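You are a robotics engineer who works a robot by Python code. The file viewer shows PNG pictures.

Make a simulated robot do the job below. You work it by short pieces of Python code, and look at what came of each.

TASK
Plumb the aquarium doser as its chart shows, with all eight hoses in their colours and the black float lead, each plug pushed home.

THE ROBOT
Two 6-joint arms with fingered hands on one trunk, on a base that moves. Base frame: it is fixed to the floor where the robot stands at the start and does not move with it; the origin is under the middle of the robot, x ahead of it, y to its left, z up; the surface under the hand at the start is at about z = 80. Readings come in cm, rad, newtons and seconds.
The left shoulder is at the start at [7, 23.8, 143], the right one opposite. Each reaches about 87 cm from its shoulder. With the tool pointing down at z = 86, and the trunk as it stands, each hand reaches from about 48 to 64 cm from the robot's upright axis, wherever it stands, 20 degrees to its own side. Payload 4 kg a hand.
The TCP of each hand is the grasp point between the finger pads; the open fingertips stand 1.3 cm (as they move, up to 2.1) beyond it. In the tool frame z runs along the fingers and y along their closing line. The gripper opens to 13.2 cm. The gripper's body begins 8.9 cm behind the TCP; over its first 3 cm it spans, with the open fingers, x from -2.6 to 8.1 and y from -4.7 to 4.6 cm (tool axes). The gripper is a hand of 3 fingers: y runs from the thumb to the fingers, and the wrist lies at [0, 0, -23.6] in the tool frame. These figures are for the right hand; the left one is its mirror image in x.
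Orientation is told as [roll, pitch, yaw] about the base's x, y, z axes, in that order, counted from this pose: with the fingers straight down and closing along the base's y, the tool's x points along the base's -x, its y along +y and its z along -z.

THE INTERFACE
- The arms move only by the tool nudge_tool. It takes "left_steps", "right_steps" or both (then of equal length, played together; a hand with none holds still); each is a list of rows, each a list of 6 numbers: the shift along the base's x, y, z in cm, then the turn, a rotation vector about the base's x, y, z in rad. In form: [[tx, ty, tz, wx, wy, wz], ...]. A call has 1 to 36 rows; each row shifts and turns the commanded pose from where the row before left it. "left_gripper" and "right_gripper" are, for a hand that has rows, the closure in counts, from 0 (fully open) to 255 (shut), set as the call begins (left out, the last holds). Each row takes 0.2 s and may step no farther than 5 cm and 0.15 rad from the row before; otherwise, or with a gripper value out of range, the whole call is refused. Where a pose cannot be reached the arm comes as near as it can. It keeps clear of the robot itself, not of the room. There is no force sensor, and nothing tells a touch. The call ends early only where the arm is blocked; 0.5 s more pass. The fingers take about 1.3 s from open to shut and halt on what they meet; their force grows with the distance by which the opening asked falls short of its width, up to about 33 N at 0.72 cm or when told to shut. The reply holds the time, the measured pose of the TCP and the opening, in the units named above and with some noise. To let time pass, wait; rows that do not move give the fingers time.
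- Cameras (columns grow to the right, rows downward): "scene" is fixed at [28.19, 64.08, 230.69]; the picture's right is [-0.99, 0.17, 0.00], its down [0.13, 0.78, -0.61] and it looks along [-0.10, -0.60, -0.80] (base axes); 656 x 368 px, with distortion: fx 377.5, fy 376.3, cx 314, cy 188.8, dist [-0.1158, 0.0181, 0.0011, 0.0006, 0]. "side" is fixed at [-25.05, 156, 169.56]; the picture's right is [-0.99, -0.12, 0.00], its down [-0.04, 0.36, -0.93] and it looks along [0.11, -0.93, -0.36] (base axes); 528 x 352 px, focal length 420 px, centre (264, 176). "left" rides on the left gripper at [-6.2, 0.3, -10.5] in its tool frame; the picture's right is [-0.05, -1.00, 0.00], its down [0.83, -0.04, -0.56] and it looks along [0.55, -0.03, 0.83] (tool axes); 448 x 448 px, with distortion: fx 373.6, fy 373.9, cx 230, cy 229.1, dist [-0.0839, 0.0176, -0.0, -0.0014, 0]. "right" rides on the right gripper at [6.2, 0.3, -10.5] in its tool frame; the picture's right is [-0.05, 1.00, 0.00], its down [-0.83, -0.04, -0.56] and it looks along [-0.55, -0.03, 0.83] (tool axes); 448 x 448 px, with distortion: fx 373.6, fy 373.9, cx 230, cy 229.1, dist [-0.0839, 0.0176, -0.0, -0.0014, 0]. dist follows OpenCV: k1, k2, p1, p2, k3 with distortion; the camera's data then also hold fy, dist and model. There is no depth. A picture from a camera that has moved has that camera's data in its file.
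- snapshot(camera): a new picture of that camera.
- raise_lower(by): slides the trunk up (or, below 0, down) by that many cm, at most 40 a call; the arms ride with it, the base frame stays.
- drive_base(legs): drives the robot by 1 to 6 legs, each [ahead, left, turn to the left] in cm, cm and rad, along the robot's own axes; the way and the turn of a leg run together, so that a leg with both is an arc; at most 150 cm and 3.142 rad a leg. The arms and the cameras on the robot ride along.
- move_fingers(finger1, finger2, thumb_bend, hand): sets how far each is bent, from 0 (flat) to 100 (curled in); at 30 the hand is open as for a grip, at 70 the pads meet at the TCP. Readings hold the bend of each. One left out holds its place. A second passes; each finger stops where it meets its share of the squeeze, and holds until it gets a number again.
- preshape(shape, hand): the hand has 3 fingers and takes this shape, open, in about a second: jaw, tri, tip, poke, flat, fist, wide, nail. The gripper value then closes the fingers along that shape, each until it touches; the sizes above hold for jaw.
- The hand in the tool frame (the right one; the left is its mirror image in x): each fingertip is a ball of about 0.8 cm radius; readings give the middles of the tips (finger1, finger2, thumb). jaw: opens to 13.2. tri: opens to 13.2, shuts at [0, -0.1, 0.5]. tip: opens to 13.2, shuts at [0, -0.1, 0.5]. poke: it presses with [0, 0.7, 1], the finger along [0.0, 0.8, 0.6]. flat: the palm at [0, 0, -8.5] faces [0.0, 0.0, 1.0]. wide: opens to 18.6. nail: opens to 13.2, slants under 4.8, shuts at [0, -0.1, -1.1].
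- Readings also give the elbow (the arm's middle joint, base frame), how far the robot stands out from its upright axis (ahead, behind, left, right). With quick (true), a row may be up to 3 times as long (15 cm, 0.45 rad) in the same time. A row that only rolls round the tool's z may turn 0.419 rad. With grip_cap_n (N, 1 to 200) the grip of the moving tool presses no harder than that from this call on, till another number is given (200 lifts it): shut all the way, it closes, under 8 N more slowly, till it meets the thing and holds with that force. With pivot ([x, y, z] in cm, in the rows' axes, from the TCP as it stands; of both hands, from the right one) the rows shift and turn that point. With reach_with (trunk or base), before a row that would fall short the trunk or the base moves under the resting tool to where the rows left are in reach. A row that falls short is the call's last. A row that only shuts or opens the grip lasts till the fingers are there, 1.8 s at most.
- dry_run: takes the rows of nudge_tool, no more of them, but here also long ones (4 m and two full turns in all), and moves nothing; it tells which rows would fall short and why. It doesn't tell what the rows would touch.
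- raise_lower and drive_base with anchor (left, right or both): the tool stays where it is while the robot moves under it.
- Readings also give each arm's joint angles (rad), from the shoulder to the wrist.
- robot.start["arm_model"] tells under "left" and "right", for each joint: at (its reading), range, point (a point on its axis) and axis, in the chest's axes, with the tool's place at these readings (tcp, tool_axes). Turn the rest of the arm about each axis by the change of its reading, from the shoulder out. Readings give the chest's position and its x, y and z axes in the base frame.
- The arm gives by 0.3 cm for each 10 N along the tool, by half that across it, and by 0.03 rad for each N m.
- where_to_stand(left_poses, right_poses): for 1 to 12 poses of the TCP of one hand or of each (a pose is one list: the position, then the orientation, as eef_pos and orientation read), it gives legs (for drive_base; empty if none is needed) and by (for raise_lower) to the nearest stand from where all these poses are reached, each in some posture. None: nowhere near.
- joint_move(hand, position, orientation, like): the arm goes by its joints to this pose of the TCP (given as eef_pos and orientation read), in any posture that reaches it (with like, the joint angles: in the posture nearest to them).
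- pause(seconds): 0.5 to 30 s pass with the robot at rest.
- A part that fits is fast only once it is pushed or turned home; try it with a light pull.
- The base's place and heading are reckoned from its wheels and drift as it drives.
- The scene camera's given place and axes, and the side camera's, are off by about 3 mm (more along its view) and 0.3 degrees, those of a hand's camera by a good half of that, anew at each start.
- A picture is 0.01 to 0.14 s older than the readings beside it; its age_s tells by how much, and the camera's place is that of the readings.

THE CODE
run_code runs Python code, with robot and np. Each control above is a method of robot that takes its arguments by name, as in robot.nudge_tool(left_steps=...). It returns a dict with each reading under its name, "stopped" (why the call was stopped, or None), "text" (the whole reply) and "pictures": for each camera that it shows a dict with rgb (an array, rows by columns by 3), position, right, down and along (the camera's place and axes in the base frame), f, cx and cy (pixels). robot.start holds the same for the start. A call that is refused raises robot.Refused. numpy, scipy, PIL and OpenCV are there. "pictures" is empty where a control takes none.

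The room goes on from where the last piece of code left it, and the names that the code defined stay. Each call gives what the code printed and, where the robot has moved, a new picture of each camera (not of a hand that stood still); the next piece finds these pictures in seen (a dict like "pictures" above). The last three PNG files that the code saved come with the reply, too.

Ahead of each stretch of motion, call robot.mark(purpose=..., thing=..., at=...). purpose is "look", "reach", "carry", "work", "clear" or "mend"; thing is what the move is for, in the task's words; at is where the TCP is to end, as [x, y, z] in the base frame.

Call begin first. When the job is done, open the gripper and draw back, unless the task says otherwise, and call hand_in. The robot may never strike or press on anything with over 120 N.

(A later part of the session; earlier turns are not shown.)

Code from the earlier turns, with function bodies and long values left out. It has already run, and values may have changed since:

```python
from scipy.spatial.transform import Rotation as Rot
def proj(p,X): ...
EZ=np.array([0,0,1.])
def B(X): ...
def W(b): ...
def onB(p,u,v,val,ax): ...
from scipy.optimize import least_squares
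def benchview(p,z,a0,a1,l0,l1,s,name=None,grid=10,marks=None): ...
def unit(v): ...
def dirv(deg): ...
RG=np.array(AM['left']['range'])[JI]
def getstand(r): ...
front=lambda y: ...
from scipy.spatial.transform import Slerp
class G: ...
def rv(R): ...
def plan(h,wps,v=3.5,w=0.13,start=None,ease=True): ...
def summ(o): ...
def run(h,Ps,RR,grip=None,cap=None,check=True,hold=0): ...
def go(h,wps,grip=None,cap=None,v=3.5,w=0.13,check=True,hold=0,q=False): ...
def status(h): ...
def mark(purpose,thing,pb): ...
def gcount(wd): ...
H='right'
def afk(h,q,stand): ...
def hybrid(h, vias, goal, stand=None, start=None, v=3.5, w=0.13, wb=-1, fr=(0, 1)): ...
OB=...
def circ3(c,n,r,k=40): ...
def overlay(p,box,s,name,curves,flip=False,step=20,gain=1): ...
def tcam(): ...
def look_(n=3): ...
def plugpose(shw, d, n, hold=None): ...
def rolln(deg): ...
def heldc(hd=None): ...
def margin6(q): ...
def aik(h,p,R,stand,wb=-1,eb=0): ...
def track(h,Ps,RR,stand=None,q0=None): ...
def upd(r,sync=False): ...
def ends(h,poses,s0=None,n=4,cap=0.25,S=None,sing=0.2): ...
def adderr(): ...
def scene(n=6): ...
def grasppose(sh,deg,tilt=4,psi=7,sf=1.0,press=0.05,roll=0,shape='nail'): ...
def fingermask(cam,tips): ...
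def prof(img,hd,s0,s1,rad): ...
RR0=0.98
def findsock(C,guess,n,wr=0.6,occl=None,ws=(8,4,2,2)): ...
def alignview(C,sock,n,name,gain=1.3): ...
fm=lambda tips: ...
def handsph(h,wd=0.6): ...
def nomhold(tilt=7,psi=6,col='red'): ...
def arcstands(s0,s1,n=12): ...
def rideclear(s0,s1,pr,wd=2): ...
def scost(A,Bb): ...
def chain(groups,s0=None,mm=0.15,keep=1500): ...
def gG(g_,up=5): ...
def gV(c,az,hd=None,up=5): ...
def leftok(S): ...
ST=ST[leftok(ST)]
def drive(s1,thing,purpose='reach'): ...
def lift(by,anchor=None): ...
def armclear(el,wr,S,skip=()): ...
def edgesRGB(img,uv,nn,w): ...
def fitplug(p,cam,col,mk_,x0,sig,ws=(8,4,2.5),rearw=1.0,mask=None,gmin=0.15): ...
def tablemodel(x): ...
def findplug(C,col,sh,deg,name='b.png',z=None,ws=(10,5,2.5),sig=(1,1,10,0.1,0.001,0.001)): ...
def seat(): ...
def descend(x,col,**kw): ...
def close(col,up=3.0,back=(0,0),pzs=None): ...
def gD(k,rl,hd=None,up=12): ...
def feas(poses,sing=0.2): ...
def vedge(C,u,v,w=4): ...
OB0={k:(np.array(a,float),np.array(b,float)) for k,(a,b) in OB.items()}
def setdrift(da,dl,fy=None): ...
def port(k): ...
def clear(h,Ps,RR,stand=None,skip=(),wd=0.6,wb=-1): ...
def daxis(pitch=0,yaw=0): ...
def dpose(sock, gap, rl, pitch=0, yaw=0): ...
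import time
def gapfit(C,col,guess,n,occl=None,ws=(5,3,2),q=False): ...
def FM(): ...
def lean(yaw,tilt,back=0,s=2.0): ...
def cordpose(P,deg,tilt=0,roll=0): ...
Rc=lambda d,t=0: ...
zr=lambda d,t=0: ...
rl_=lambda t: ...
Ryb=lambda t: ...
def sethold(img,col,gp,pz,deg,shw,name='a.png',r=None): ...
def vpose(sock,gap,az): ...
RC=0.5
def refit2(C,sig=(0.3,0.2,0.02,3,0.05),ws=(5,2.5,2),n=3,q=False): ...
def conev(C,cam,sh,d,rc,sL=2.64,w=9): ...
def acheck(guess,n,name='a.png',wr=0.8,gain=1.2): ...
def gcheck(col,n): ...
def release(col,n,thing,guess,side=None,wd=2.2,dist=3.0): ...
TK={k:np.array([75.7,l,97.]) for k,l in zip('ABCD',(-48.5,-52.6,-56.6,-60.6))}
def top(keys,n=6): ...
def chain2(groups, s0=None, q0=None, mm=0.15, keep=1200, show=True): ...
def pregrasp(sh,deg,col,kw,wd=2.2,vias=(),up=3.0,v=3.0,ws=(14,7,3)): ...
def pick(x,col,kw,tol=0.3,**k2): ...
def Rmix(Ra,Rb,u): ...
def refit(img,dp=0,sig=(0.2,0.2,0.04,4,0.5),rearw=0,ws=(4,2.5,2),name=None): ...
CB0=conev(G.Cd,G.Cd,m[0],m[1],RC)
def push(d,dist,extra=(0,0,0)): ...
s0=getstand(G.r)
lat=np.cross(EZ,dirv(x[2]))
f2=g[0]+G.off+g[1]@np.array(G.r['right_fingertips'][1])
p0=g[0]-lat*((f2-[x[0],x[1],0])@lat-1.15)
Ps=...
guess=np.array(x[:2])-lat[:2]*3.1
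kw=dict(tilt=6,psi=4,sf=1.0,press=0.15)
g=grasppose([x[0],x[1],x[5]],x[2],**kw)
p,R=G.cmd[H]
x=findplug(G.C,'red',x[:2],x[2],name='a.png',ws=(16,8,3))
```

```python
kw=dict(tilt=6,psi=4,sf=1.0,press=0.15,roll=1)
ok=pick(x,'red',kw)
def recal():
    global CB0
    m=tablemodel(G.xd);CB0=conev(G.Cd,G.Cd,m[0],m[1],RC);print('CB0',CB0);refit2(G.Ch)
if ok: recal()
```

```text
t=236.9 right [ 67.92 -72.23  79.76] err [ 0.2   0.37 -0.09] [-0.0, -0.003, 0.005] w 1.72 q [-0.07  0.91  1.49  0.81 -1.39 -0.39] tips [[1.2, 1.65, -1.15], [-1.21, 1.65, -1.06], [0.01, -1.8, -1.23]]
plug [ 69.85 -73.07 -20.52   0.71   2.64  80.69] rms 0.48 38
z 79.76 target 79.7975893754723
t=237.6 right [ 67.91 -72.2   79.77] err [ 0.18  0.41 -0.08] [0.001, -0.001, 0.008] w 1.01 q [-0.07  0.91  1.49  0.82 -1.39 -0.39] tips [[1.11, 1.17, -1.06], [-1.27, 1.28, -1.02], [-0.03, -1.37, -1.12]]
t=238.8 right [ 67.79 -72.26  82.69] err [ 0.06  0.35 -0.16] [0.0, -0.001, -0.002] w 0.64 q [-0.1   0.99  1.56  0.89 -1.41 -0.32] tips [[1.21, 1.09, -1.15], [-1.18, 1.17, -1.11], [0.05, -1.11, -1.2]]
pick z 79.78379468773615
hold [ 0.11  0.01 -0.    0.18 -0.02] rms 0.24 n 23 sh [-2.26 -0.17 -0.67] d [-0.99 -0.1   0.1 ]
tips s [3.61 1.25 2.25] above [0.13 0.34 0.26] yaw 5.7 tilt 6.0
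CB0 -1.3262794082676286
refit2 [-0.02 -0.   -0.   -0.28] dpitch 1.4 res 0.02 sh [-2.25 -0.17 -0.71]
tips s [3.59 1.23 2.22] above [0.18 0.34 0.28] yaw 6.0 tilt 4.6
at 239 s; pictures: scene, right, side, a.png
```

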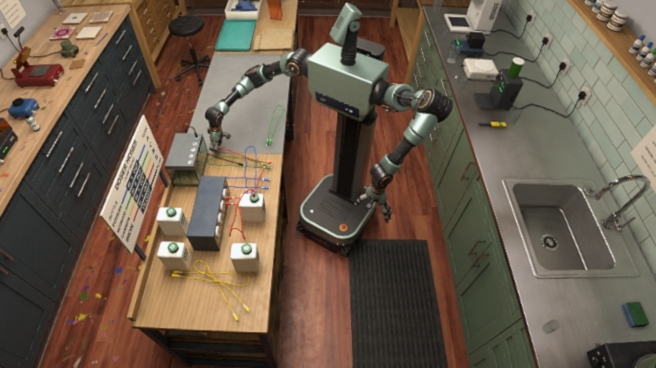

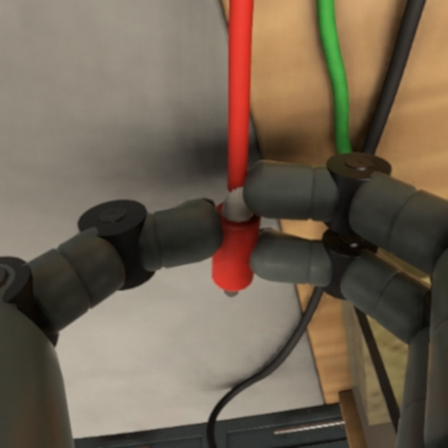

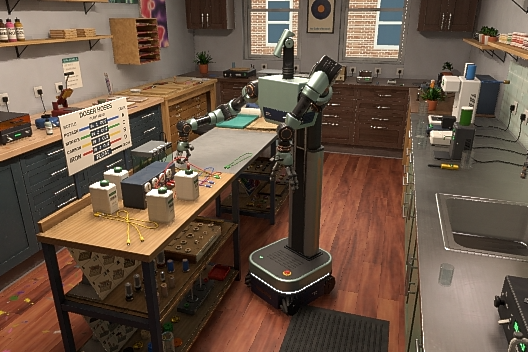

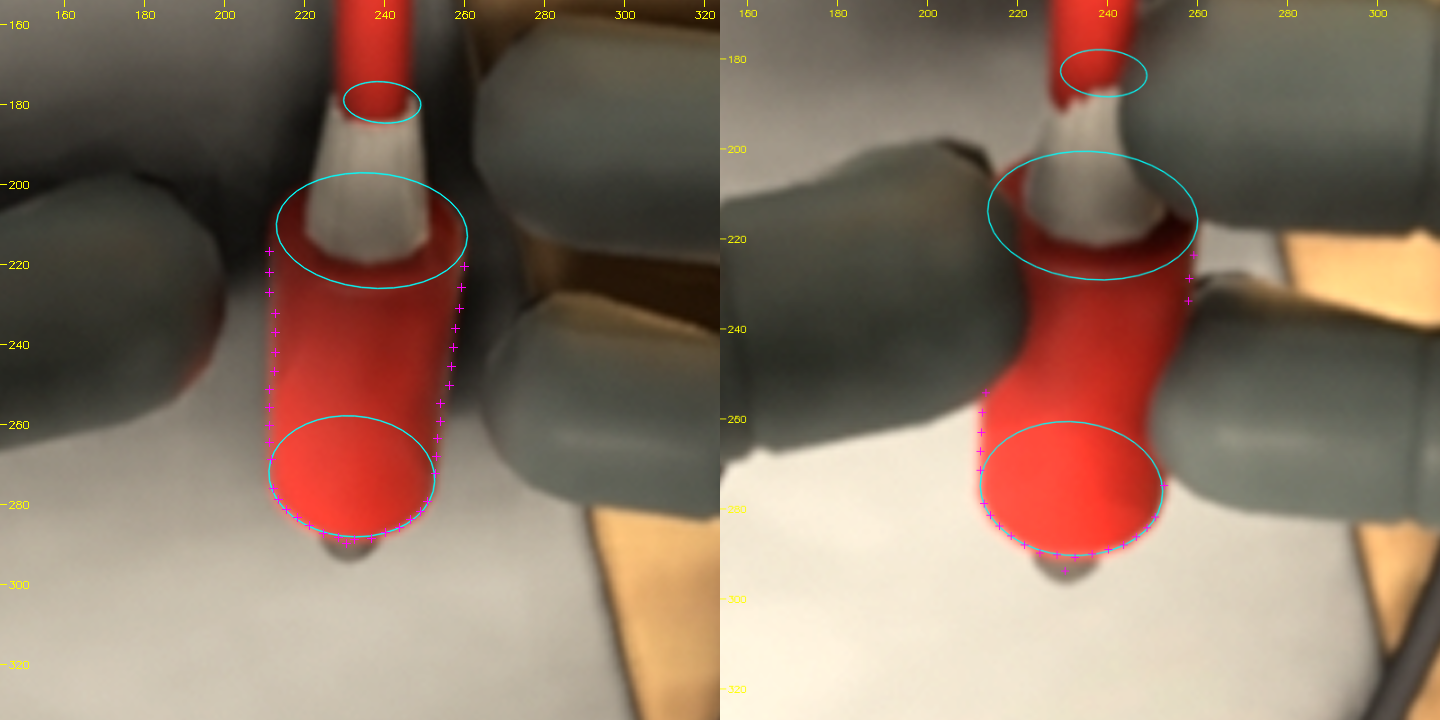

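```python
OB0['pF']=(np.array([75,-66.1,97.]),np.array([82,-64.5,106.]));setdrift(-0.2,-0.7)
s0=getstand(G.r);p,R=G.cmd[H];sock=TK['D']+G.dr
def rotsum(R,RR): RR=[R]+list(RR);return round(float(np.degrees(sum(np.linalg.norm(rv(a.T@b)) for a,b in zip(RR[:-1],RR[1:])))))
for az in (165,172):
  goal=vpose(sock,1.5,az)
  for vias,fr in (([p+[-2,0,7],[65,-69,98],goal[0]+[-6,0,1.5]],(0.15,0.85)),([p+[-1,0,6],[66.5,-67,96],goal[0]+[-5,0,1.5]],(0.1,0.85))):
    Ps,RR=hybrid(H,vias,goal,fr=fr,w=0.14);o=track(H,Ps,RR);print(az,summ(o),clear(H,Ps,RR),rotsum(R,RR))
```

```text
165 rows 79 minmargin -1.44@78 maxstep 0.25 endq [-1.27  2.79  1.7   0.94 -1.49  4.44] elbowz 112 {'tank': (-1.1, 64, 18), 'pF': (-0.6, 69, 5)} 528
165 rows 52 minmargin -1.00@19 maxstep 0.23 endq [ 0.12  0.36  1.7  -1.07 -1.35  2.79] elbowz 99 {'tank': (-1.1, 37, 18), 'pF': (-0.7, 42, 5)} 357
172 rows 66 minmargin -1.00@26 maxstep 0.25 endq [ 0.04  0.43  1.78 -0.98 -1.27  2.79] elbowz 99 {'pF': (0.2, 65, 4), 'tank': (3.0, 65, 1)} 424
172 rows 62 minmargin -1.00@4 maxstep 0.24 endq [ 0.04  0.43  1.78 -0.98 -1.27  2.79] elbowz 100 {'pF': (-0.9, 54, 5), 'tank': (-0.5, 50, 17)} 419
at 239 s; pictures: none, as the robot has not moved
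```

```python
from scipy.optimize import minimize
from scipy.interpolate import CubicSpline
def dists(P,R,el,wr,wd,skip=(),held=None):
    L=handsph(H,wd)
    if held is not None: L=np.vstack([L,np.r_[held['sh']+held['d']*0.5,0.7]])
    Cc=np.concatenate([P[:,None]+np.einsum('nij,kj->nki',R,L[:,:3]),np.stack([wr+(el-wr)*u for u in(.2,.4,.6,.8,1)],1)],1);r=np.r_[L[:,3],4.5,4.5,5,5.5,6.5]
    ks=[k for k in OB if k not in skip];lo=np.array([OB[k][0] for k in ks]);hi=np.array([OB[k][1] for k in ks])
    d=np.maximum(lo-Cc[:,:,None],Cc[:,:,None]-hi);return (np.linalg.norm(np.maximum(d,0),axis=-1)+np.minimum(d.max(-1),0)-r[None,:,None]).min(1),ks
def resample(Pa,Ra,v=3.5,w=0.135):
    N=len(Pa)-1;c=np.r_[0,np.cumsum([max(np.linalg.norm(Pa[i+1]-Pa[i])/v,np.linalg.norm(rv(Ra[i].T@Ra[i+1]))/w,1e-3) for i in range(N)])]
    n=int(np.ceil(c[-1]))+1;wt=np.ones(n);wt[0]=.55;wt[-1]=.45;t=np.clip(np.cumsum(wt)/wt.sum()*c[-1],0,c[-1])
    return np.stack([np.interp(t,c,Pa[:,k]) for k in range(3)],-1),Slerp(c,Rot.from_matrix(Ra))(t).as_matrix()
def jplan(goal,start=None,stand=None,wd=0.6,held=None,want=3.0,zmin=None,pulls=(),skip=(),v=3.5,w=0.135,K=3,N=36,d0=None,d1=None,show=True):
    # smooth joint path; zmin(t) keeps the tool up, pulls=[(t,point,weight)], d0/d1 = directions of leaving and arriving
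    stand=getstand(G.r) if stand is None else np.array(stand,float);start=start or G.cmd[H]
    qa=aik(H,start[0],start[1],stand,-1)[0];qb=aik(H,goal[0],goal[1],stand,-1)[0];t=np.linspace(0,1,N+1);tk=np.linspace(0,1,K+2)
    Bm=CubicSpline(tk,np.eye(K+2),bc_type='natural')(t)[:,1:-1];Q0=qa+t[:,None]*(qb-qa)
    D0,ks=dists(*afk(H,Q0[[0,-1]],stand),wd,skip,held)
    ramp=lambda u:np.clip(u,0,1)[:,None]
    need=np.minimum(want,np.minimum(D0[0]+6*ramp(t*3),D0[1]+6*ramp((1-t)*3))-0.05)
    lo=RG[:,0]+0.1;hi=RG[:,1]-0.1;lo[2]=0.7;hi[1]=1.25;hi[4]=-0.3;lo=np.minimum(lo,np.minimum(qa,qb));hi=np.maximum(hi,np.maximum(qa,qb))
    def res(x):
        Q=Q0+Bm@x.reshape(K,6);P,R,el,wr=afk(H,Q,stand);D,_=dists(P,R,el,wr,wd,skip,held)
        dP=np.diff(P,axis=0);dR=Rot.from_matrix(np.einsum('nij,nkj->nik',R[1:],R[:-1])).as_rotvec()
        o=[dP.ravel()/3.5,dR.ravel()/0.135,np.diff(Q,axis=0).ravel()*1.5,np.diff(dP,axis=0).ravel()*0.8,np.clip(need-D,0,None).ravel()*2,(np.clip(lo-Q,0,None)+np.clip(Q-hi,0,None)).ravel()*40]
        if zmin is not None: o.append(np.clip(zmin(t)-P[:,2],0,None)*0.7)
        for tt,pt,wt in pulls: o.append((P[int(round(tt*N))]-pt)*wt)
        if d0 is not None: u=P[2]-P[0];o.append((u-unit(d0)*abs(u@unit(d0)))*2)
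        if d1 is not None: u=P[-1]-P[-3];o.append((u-unit(d1)*abs(u@unit(d1)))*2)
        return np.concatenate(o)
    x=least_squares(res,np.zeros(K*6),max_nfev=40,x_scale=0.2).x
    t=np.linspace(0,1,121);Q=qa+t[:,None]*(qb-qa)+CubicSpline(tk,np.eye(K+2),bc_type='natural')(t)[:,1:-1]@x.reshape(K,6);P,R,_,_=afk(H,Q,stand)
    Ps,RR=resample(P,R,v,w);Ps[-1]=goal[0];RR[-1]=goal[1]
    o=track(H,Ps,RR,stand,qa);cl=clear(H,Ps,RR,stand,wd=wd,skip=skip);G.pm=min(a[1] for a in o);G.pc=min([9]+[c[0] for c in cl.values()]);G.ps=max(a[2] for a in o)
    if show: print(summ(o),cl,'rot',rotsum(start[1],RR),'of %.0f'%np.degrees(np.linalg.norm(rv(start[1].T@goal[1]))),'\n  ',np.round(Ps[::max(1,len(Ps)//8)]).astype(int).tolist())
    return Ps,RR
t0=time.time()
az=168;goal=vpose(sock,1.5,az)
Ps,RR=jplan(goal,held=G.hold,d0=[-0.3,0.1,1],d1=[1,0.1,-0.6],zmin=lambda t:83+14*np.clip(t*3,0,1));print(time.time()-t0)
print(np.round([Rr@G.hold['d'] for Rr in RR[::4]],1).tolist())
```

```text
rows 26 minmargin 0.22@25 maxstep 0.21 endq [ 0.09  0.38  1.74 -1.03 -1.31  2.79] elbowz 99 {'pF': (0.4, 25, 4), 'tank': (2.6, 0, 9), 'table': (3.9, 0, 0)} rot 189 of 174 
   [[67, -72, 84], [66, -71, 89], [66, -69, 94], [66, -66, 98], [68, -64, 100], [69, -62, 102], [70, -62, 104], [73, -62, 104], [76, -62, 102]]
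1.846397876739502
[[0.9, -0.4, 0.1], [0.6, -0.7, 0.3], [0.3, -0.9, 0.2], [0.0, -1.0, -0.1], [-0.1, -0.8, -0.5], [-0.2, -0.5, -0.9], [-0.0, -0.1, -1.0]]
at 239 s; pictures: none, as the robot has not moved
```

```python
goal=vpose(sock+[-0.8,0.3,0],1.8,az)
Ps,RR=jplan(goal,held=G.hold,d0=[-0.3,0.1,1],d1=[1,0.1,-0.5],zmin=lambda t:83+14*np.clip(t*3,0,1))
if G.pm>0.05 and G.pc>0.3:
    mark('carry','red hose plug to tank port D',vpose(sock,-1,az)[0])
    run(H,Ps,RR);status(H);adderr()
    C=look_(6);refit2(C)
    overlay(C,np.array([100,170,380,400]),3.2,'a.png',heldc()+[proj(C,circ3(W(TK[k]+G.dr),EZ,RR0)) for k in 'CDF'],gain=1.1)
    S=scene(6);benchview(S,80.6,30,85,-95,-30,12,'b.png')
```

```text
rows 26 minmargin 0.23@25 maxstep 0.21 endq [ 0.08  0.36  1.76 -1.05 -1.32  2.77] elbowz 99 {'pF': (1.2, 25, 4), 'tank': (2.6, 0, 9), 'table': (3.9, 0, 0)} rot 189 of 174 
   [[67, -72, 84], [66, -71, 89], [65, -69, 94], [66, -66, 98], [68, -64, 100], [69, -62, 102], [70, -62, 104], [72, -62, 104], [75, -61, 102]]
t=244.4 right [ 75.43 -61.16 101.86] err [ 0.01  0.24 -0.19] [-0.002, 0.0, -0.001] w 0.59 q [ 0.16  0.31  1.65 -1.1  -1.28  2.77] tips [[1.23, 1.0, -1.18], [-1.21, 1.09, -1.06], [0.05, -1.11, -1.2]]
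refit2 [-0.11  0.04 -0.    1.35] dpitch -0.3 res -0.00 sh [-2.14 -0.12 -0.71]
tips s [3.47 1.05 2.13] above [0.2  0.29 0.28] yaw 4.7 tilt 4.9
at 245 s; pictures: scene, right, side, a.png, b.png
```

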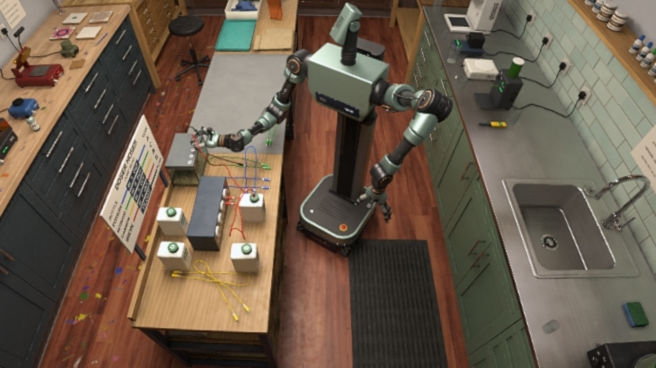

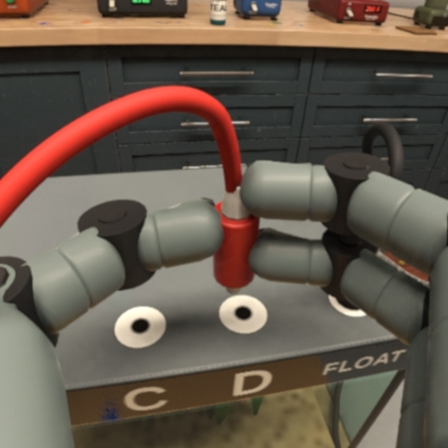

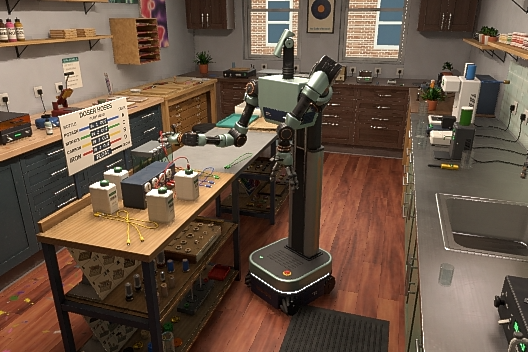

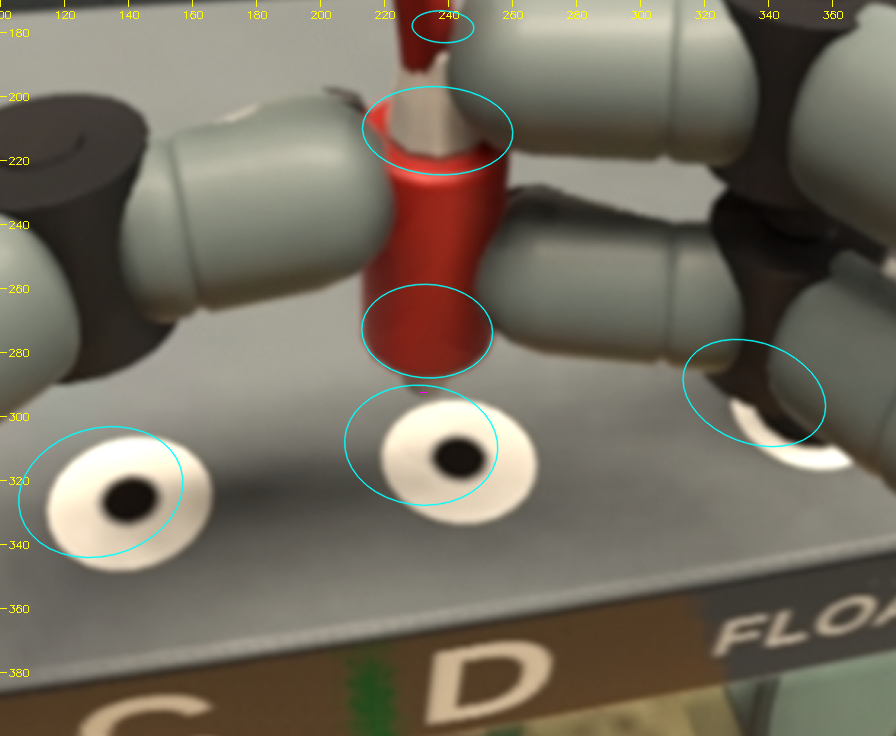

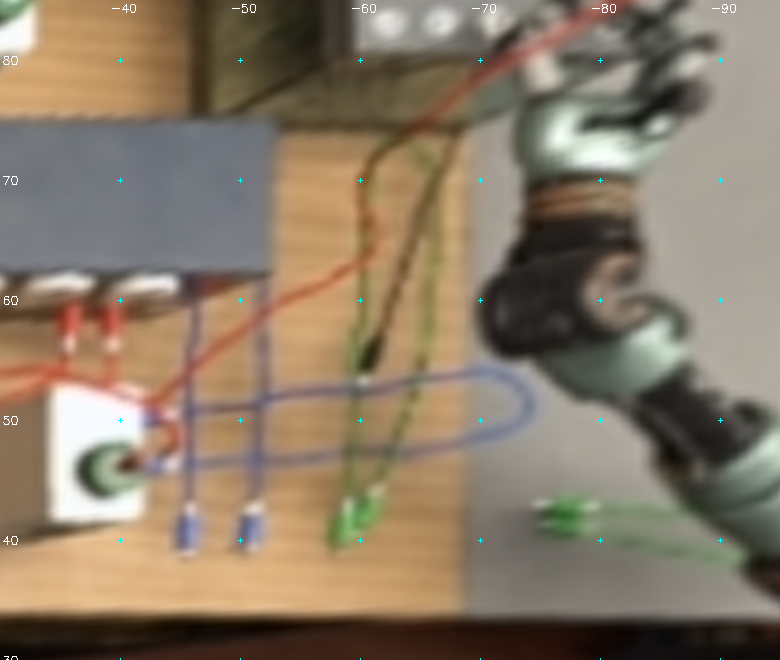

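```python
g=onB(C,243,314,97,2);s,E=findsock(C,g,EZ,wr=1)
sC,E=findsock(C,onB(C,140.5,327,97,2),EZ,wr=1);print(s,sC,sC-s)
sock=s+[0,0,0.5*(sC[2]-s[2])]*np.array([0,0,0]);
mark('work','red hose plug into tank port D',vpose(sock,-1,az)[0])
g=vpose(sock,0.4,az);go(H,[(g[0]+[-0.1,0,0.7],g[1]),g],v=0.8,w=0.04)
C,s=acheck(sock,EZ,gain=1)
```

```text
ring [ 75.15 -61.71  97.     0.99] by radius [ 75.09 -61.69  97.07] res 0.03 n 48
ring [ 75.26 -57.63  97.     0.98] by radius [ 75.24 -57.64  97.03] res 0.05 n 48
[ 75.09 -61.69  97.07] [ 75.24 -57.64  97.03] [ 0.15  4.05 -0.04]
t=246.2 right [ 75.84 -61.81 100.37] err [ 0.03  0.33 -0.27] [-0.002, 0.002, 0.0] w 0.59 q [ 0.14  0.33  1.62 -1.09 -1.26  2.83] tips [[1.23, 1.0, -1.18], [-1.21, 1.09, -1.06], [0.05, -1.11, -1.2]]
refit2 [ 0.01 -0.   -0.   -0.11] dpitch 0.2 res 0.00 sh [-2.14 -0.12 -0.71]
tips s [3.48 1.05 2.13] above [0.2  0.29 0.28] yaw 4.8 tilt 4.7
ring [ 75.09 -61.78  97.07   0.99] by radius [ 75.02 -61.76  97.16] res 0.04 n 32
gap 0.33 miss [0.05 0.08 0.  ]
at 246 s; pictures: scene, right, side, a.png
```

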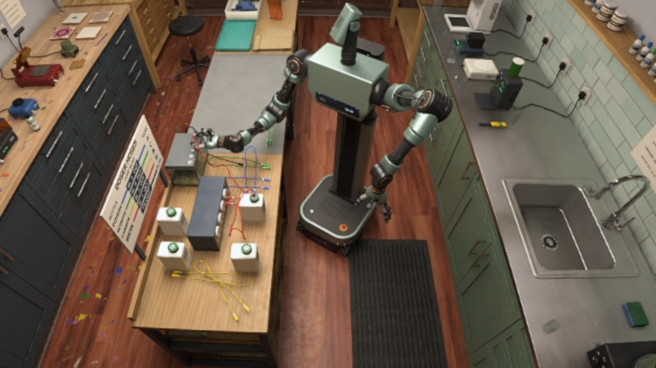

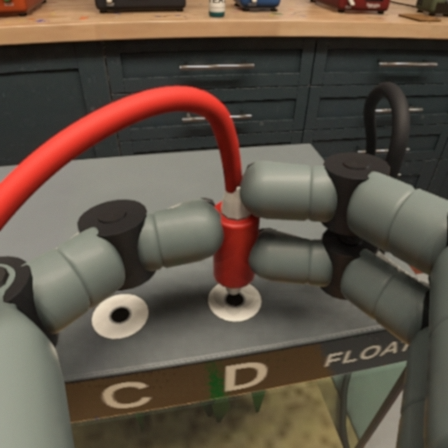

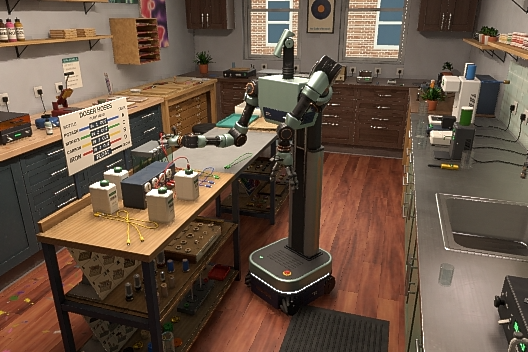

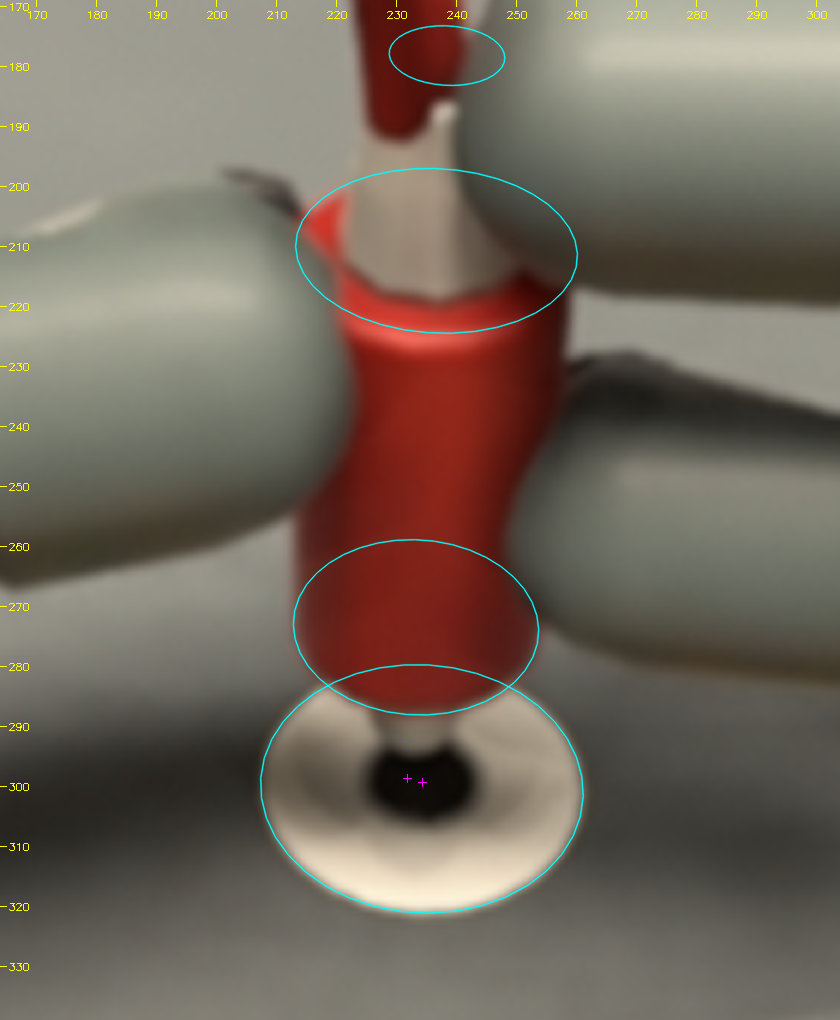

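```python
def insert(posef,sock,n,col,over=0.38):
    n=np.array(n,float);pin=G.hold['pin'];sh0=G.hold['sh'].copy()
    pp=[posef(sock,g_) for g_ in (0.2,-0.05,-0.3,-0.55)]
    run(H,np.array([a for a,b in pp]),np.array([b for a,b in pp]));status(H)
    C,s=acheck(sock,n,name='b.png');hd=G.hold;p,R=G.cmd[H];tip=p+G.off+R@(hd['sh']+hd['d']*pin);gap=(tip-s)@n;miss=tip-s-n*gap
    if np.linalg.norm(hd['sh']-sh0)>0.17 or np.linalg.norm(miss)>0.2 or gap>-0.2: print('CHECK: not pressed');return C,s
    push(-n,pin+gap+over,-miss*0.5)
    C,x,y=gcheck(col,n);return C,s
sock=s.copy()
C,s=insert(lambda s_,g_:vpose(s_,g_,az),sock,EZ,'red')
```

```text
t=247.3 right [ 75.83 -61.99  99.62] err [ 0.08  0.21 -0.15] [0.003, 0.001, -0.001] w 0.58 q [ 0.13  0.33  1.6  -1.1  -1.25  2.86] tips [[1.23, 1.0, -1.18], [-1.21, 1.09, -1.06], [-0.1, -1.11, -1.29]]
refit2 [-0.04 -0.02 -0.    0.35] dpitch -1.7 res -0.05 sh [-2.09 -0.13 -0.67]
tips s [3.43 1.01 1.96] above [0.14 0.3  0.37] yaw 4.4 tilt 6.4
ring [ 74.93 -61.72  97.14   0.97] by radius [ 75.03 -61.75  97.02] res 0.08 n 31
gap -0.41 miss [ 0.09 -0.02  0.  ]
t=248.3 right [ 75.91 -61.95  98.97] err [0.2  0.25 0.18] [0.002, -0.001, -0.003] w 0.57 q [ 0.14  0.32  1.57 -1.12 -1.24  2.88] tips [[1.23, 1.0, -1.18], [-1.21, 1.09, -1.06], [-0.1, -1.11, -1.29]]
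refit2 [-0.03  0.01 -0.    0.1 ] dpitch 0.9 res 0.05 sh [-2.06 -0.11 -0.7 ]
tips s [3.39 0.97 1.92] above [0.17 0.3  0.37] yaw 4.3 tilt 5.6
ring [ 75.08 -61.78  96.62   1.  ] gap -0.012 lat 0.010 r 0.682 yaw -0.4 rms 0.14
at 248 s; pictures: scene, right, side, b.png, a.png
```

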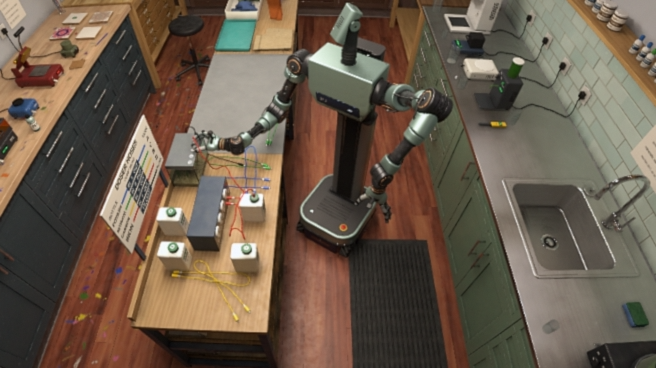

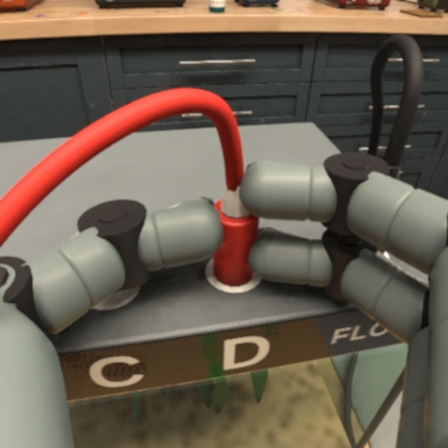

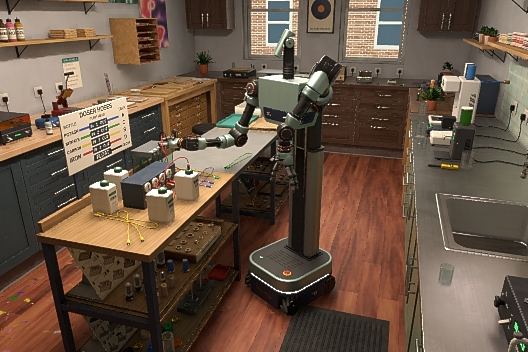

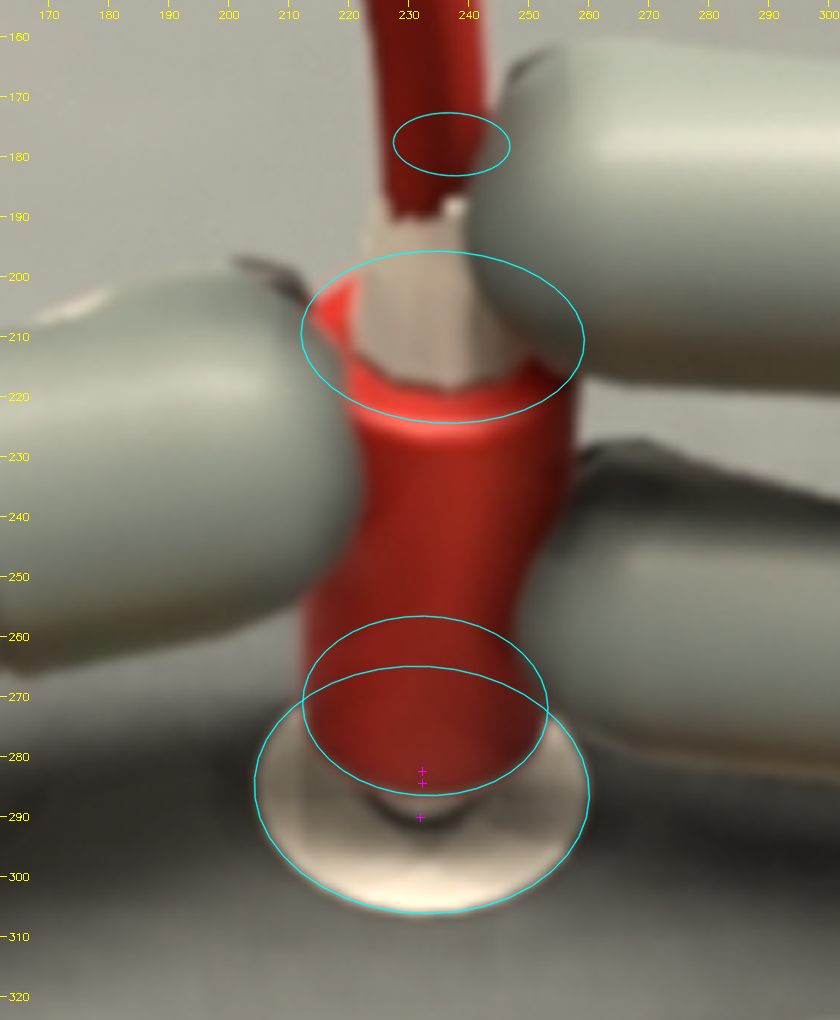

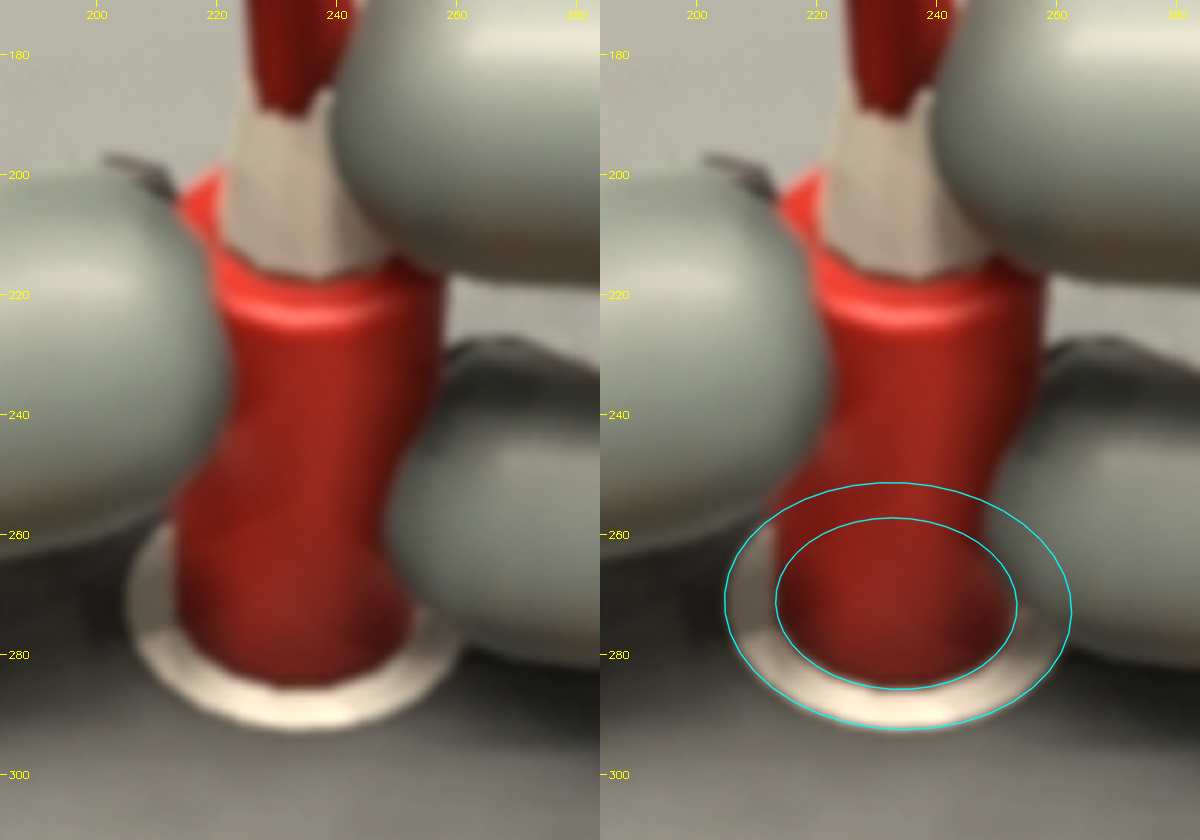

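```python
def release(col,n,thing,guess,side=None,wd=1.9,dist=3.5,back=0.4,more=0.0):
    p,R=G.cmd[H];n=np.array(n,float);up=-R[:,2];up=unit(up-n*min(0,up@n)) if side is None else unit(side)
    p1=p+n*back;ds=[0.5,1.6,3.0]+([dist] if dist>3.2 else [])
    Ps=np.array([p+n*0.1,p1]+[p1+up*d_+n*more*min(1,d_/1.6) for d_ in ds]);RR=np.array([R]*len(Ps))
    mark('clear',thing,p1+up*8)
    run(H,Ps,RR,grip=gcount(wd),cap=200);status(H)
    C=look_(6)
    x,y=gapfit(C,col,guess,n,occl=FM(),q=True,ws=(8,4,2));x,y=gapfit(C,col,x[:3],n,occl=FM())
    c=proj(C,W(x[:3])).round();overlay(C,np.array([c[0]-70,c[1]-100,c[0]+70,c[1]+40]),5,'a.png',[],gain=1.2);return C
C=release('red',EZ,'red hose plug in tank port D',np.array([75.05,-61.75,97.05]),dist=6,more=0.8)
sF=np.array([75.05,-61.75,97.05])+[-0.15,-4.7,0];print(proj(C,W(sF)))
x,y=gapfit(C,'black',sF,EZ,occl=FM(),ws=(8,4,2))
c=proj(C,W(sF)).round();overlay(C,np.array([c[0]-130,c[1]-90,c[0]+40,c[1]+30]),6,'b.png',[],gain=1.2)
```

```text
t=250.7 right [ 70.09 -60.19 100.5 ] err [0.2  0.6  0.01] [0.003, 0.003, -0.001] w 1.98 q [ 0.08  0.17  1.74 -1.23 -1.29  2.77] tips [[1.17, 1.78, -1.09], [-1.16, 1.83, -1.12], [-0.06, -1.81, -1.2]]
ring [ 74.8  -62.04  97.05   0.96] gap 0.019 lat 0.015 r 0.674 yaw -2.7 rms 0.16
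[321.05 195.3 ]
ring [ 74.9  -66.45  97.05   0.98] gap 0.049 lat 0.005 r 0.678 yaw -0.8 rms 1.46
at 251 s; pictures: scene, right, side, a.png, b.png
```

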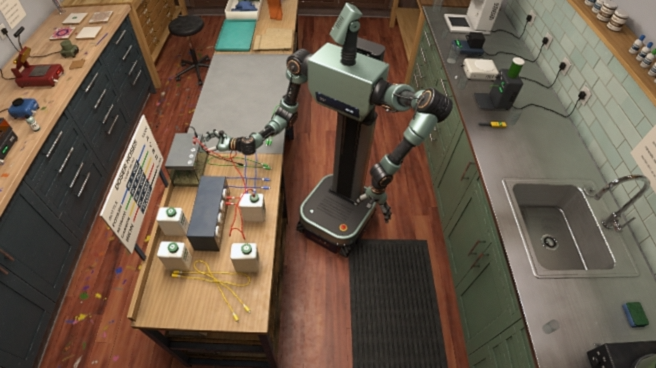

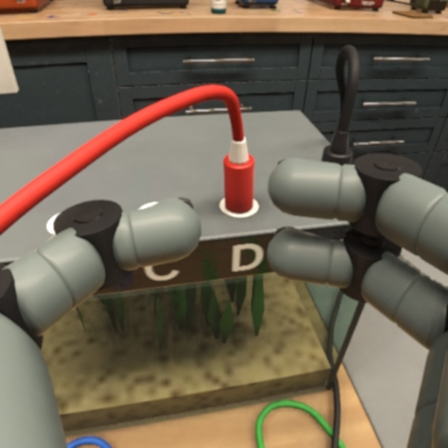

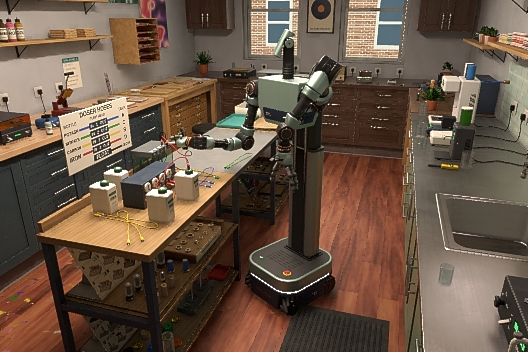

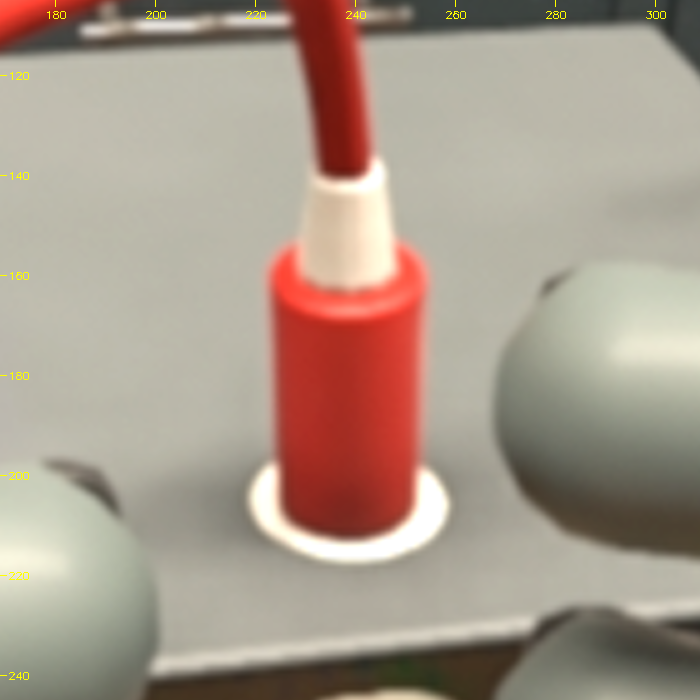

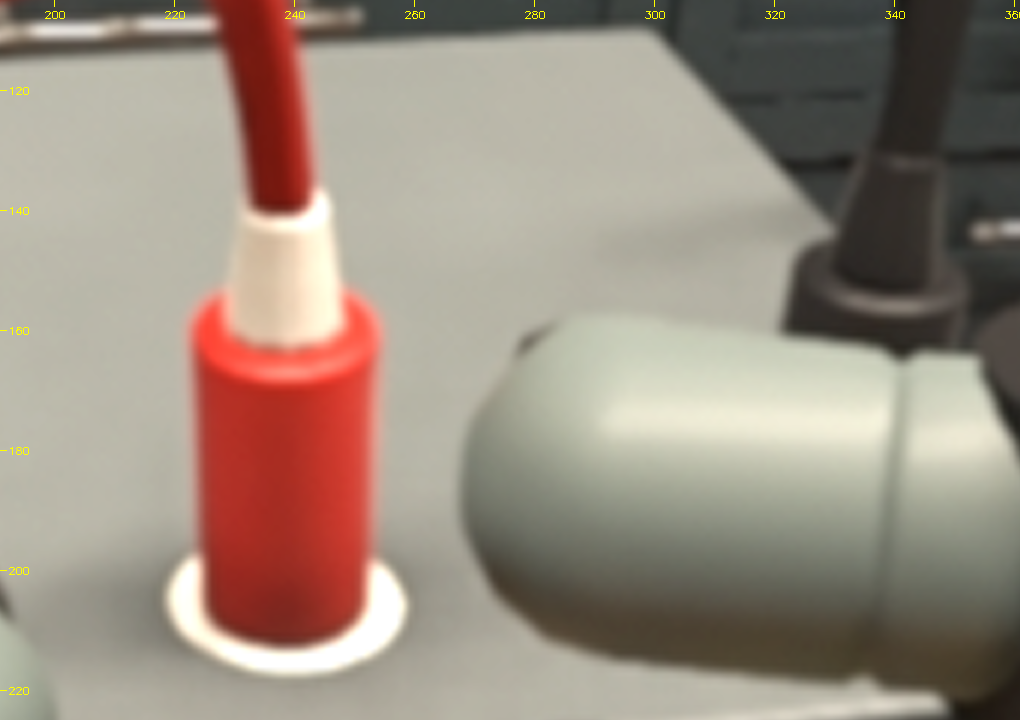

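```python
s0=getstand(G.r);sF=np.array([74.85,-66.5,97.05])
hdk=dict(G.hold,sh=np.array([-2.35,-0.1,-0.75]),col='black',r=0.678,pin=1.38)
for a_ in (185,190,195):
    g=plugpose(sF,-EZ,dirv(a_),hdk);print(a_,aik(H,*g,s0,-1)[:2],aik(H,g[0]+dirv(a_)*3.5,g[1],s0,-1)[1])
azk=190;gk=plugpose(sF,-EZ,dirv(azk),hdk);pre=(gk[0]+dirv(azk)*3.8,gk[1])
p,R=G.cmd[H]
Ps,RR=plan(H,[(p+[0,-3,-0.3],Rmix(R,pre[1],0.4)),pre],v=2.5,w=0.1);o=track(H,Ps,RR);print(summ(o),clear(H,Ps,RR,wd=1.9))
if min(a[1] for a in o)>0.04:
    mark('reach','black float lead plug in the tank',gk[0])
    run(H,Ps,RR);status(H)
    C=look_(6);x,y=gapfit(C,'black',sF,EZ,occl=FM(),q=True,ws=(8,4,2));x,y=gapfit(C,'black',x[:3],EZ,occl=FM())
    c=proj(C,W(x[:3])).round();overlay(C,np.array([c[0]-70,c[1]-100,c[0]+70,c[1]+40]),5,'a.png',[],gain=1.2)
```

```text
185 (array([-0.33,  0.78,  1.93, -0.77, -1.17,  3.12]), np.float64(-0.11743076128582342)) -0.09878588957769718
190 (array([-0.41,  0.89,  1.95, -0.75, -1.12, -3.07]), np.float64(-0.06410928231957547)) -0.06140381282860696
195 (array([-0.5 ,  1.  ,  1.95, -0.75, -1.08, -2.94]), np.float64(0.05962011282297963)) 0.09285883266926342
rows 5 minmargin -0.22@4 maxstep 0.20 endq [-0.5   0.87  2.05 -0.8  -1.2   3.22] elbowz 98 {'tank': (1.8, 4, 1), 'pF': (3.4, 4, 0)}
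at 251 s; pictures: none, as the robot has not moved
```

```python
p,R=G.cmd[H];goal=(p+[-0.3,-4.9,0],R)
Ps,RR=plan(H,[goal],v=2.5);o=track(H,Ps,RR);print(summ(o),clear(H,Ps,RR,wd=1.9))
if min(a[1] for a in o)>0.04:
    mark('clear','red hose at tank port D',goal[0])
    run(H,Ps,RR);status(H)
    C=look_(10);x,y=gapfit(C,'black',sF,EZ,occl=FM(),q=True,ws=(8,4,2));x,y=gapfit(C,'black',x[:3],EZ,occl=FM())
    c=proj(C,W(x[:3])).round();overlay(C,np.array([c[0]-130,c[1]-100,c[0]+50,c[1]+40]),6,'a.png',[],gain=1.2)
    x,y=gapfit(C,'red',x[:3]+[0.15,4.7,0],EZ,occl=FM())
```

```text
rows 2 minmargin 0.17@1 maxstep 0.17 endq [-0.15  0.35  1.96 -1.09 -1.38  2.83] elbowz 98 {}
t=251.7 right [ 69.79 -65.34 100.48] err [ 0.2   0.35 -0.01] [0.005, 0.001, 0.002] w 2.02 q [-0.06  0.3   1.87 -1.12 -1.34  2.81] tips [[1.17, 1.78, -1.09], [-1.16, 1.83, -1.12], [-0.01, -1.89, -1.14]]
ring [ 74.75 -66.67  97.05   0.97] gap 0.082 lat 0.001 r 0.659 yaw -0.6 rms 0.12
ring [ 74.88 -62.2   97.05   0.97] gap 0.003 lat 0.287 r 0.675 yaw -3.2 rms 0.23
at 252 s; pictures: scene, right, side, a.png
```

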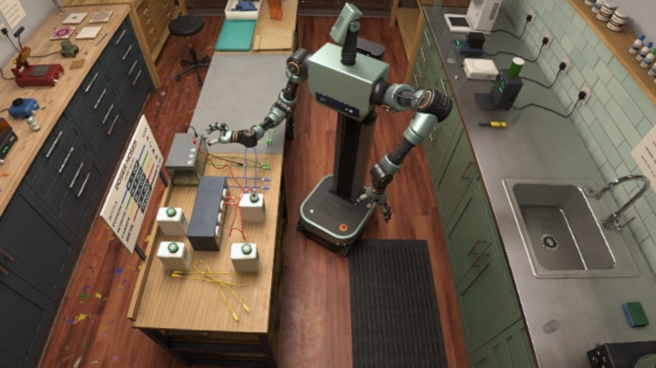

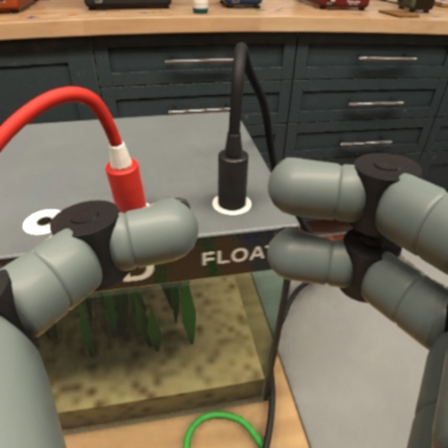

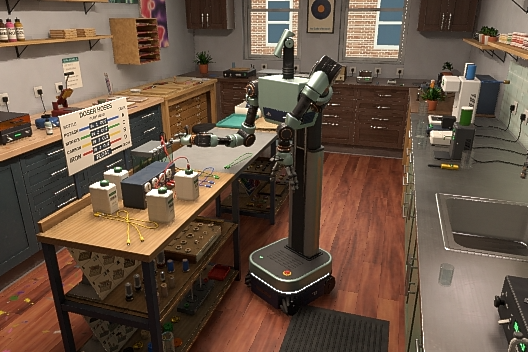

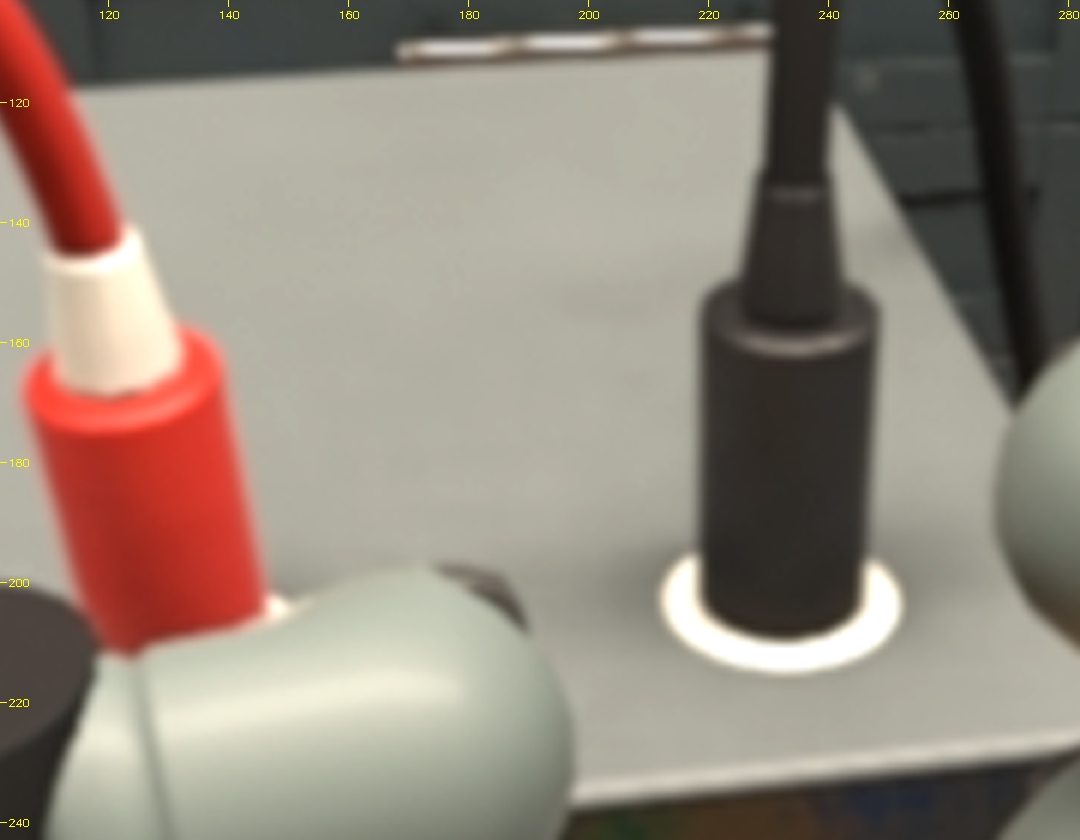

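```python
S=scene(8);benchview(S,80.6,30,80,-90,-35,18,'a.png')
print('counter edge',onB(S,480,190,90,2),onB(S,535,350,90,2),'left elbow',B(G.r['left_elbow']) if 'left_elbow' in G.r else [k for k in G.r if 'elbow' in k or 'stands' in k])
print({k:G.r[k] for k in G.r if 'elbow' in k or 'out' in k})
ST0=ST.copy()
ext=np.array([[a_,l_,h_,y_] for a_ in np.arange(-14,9,2.) for l_ in np.arange(-105,46,3.) for h_ in np.arange(119,150,3.) for y_ in (1.1,1.2,1.3,1.4,1.5)])
ext=ext[[a_+front(y_)<=31.5 for a_,y_ in ext[:,[0,3]]]]
ST=np.vstack([ST0,ext]);print(len(ST),max(a_+front(y_) for a_,y_ in ST0[::7][:,[0,3]]))
for hd_ in (160,150,135):
    gK=grasppose([53.3,-63,80.69],hd_,6,4,1.0,0.15)
    print(hd_);chain2([[('K',gG(gK))],[('F',gD('float',-6,up=6))]],q0=[0,0,0,0,-1.5,-2.5])
```

```text
counter edge [-62.89 -38.3   90.  ] [-66.23  36.04  90.  ] left elbow [-24.35 -30.28 146.84]
{'left_elbow': [-29.33, -25.49, 146.84], 'right_elbow': [15.19, -90.45, 98.22], "right joints allow a turn about the tool's z of": [0.175, -5.76], 'stands out': [52.6, 25.7, 50.7, 55.2]}
70269 30.51199374101724
160
('K', [6.0, -105.0, 122.0, 1.5], 0.18, [0.02, 0.93, 1.7, 1.03, -1.62, -2.82])
('F', [4.0, -105.0, 122.0, 1.5], 0.22, [0.87, 0.39, 0.88, 0.18, -1.61, -0.43])
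cost 133.46755981445312
150
('K', [6.0, -99.0, 128.0, 1.4], 0.26, [-0.07, 0.77, 1.73, 0.87, -1.55, -2.75])
('F', [4.0, -99.0, 128.0, 1.4], 0.26, [0.7, 0.3, 1.02, 0.16, -1.57, -0.43])
cost 91.61422729492188
135
('K', [0.0, -75.0, 128.0, 1.0], 0.23, [-0.25, 0.87, 1.89, 0.92, -1.48, -2.76])
('F', [0.0, -75.0, 137.0, 1.0], 0.31, [0.35, 0.1, 1.34, 0.06, -1.5, -0.69])
cost 62.75630187988281
at 253 s; pictures: a.png
```

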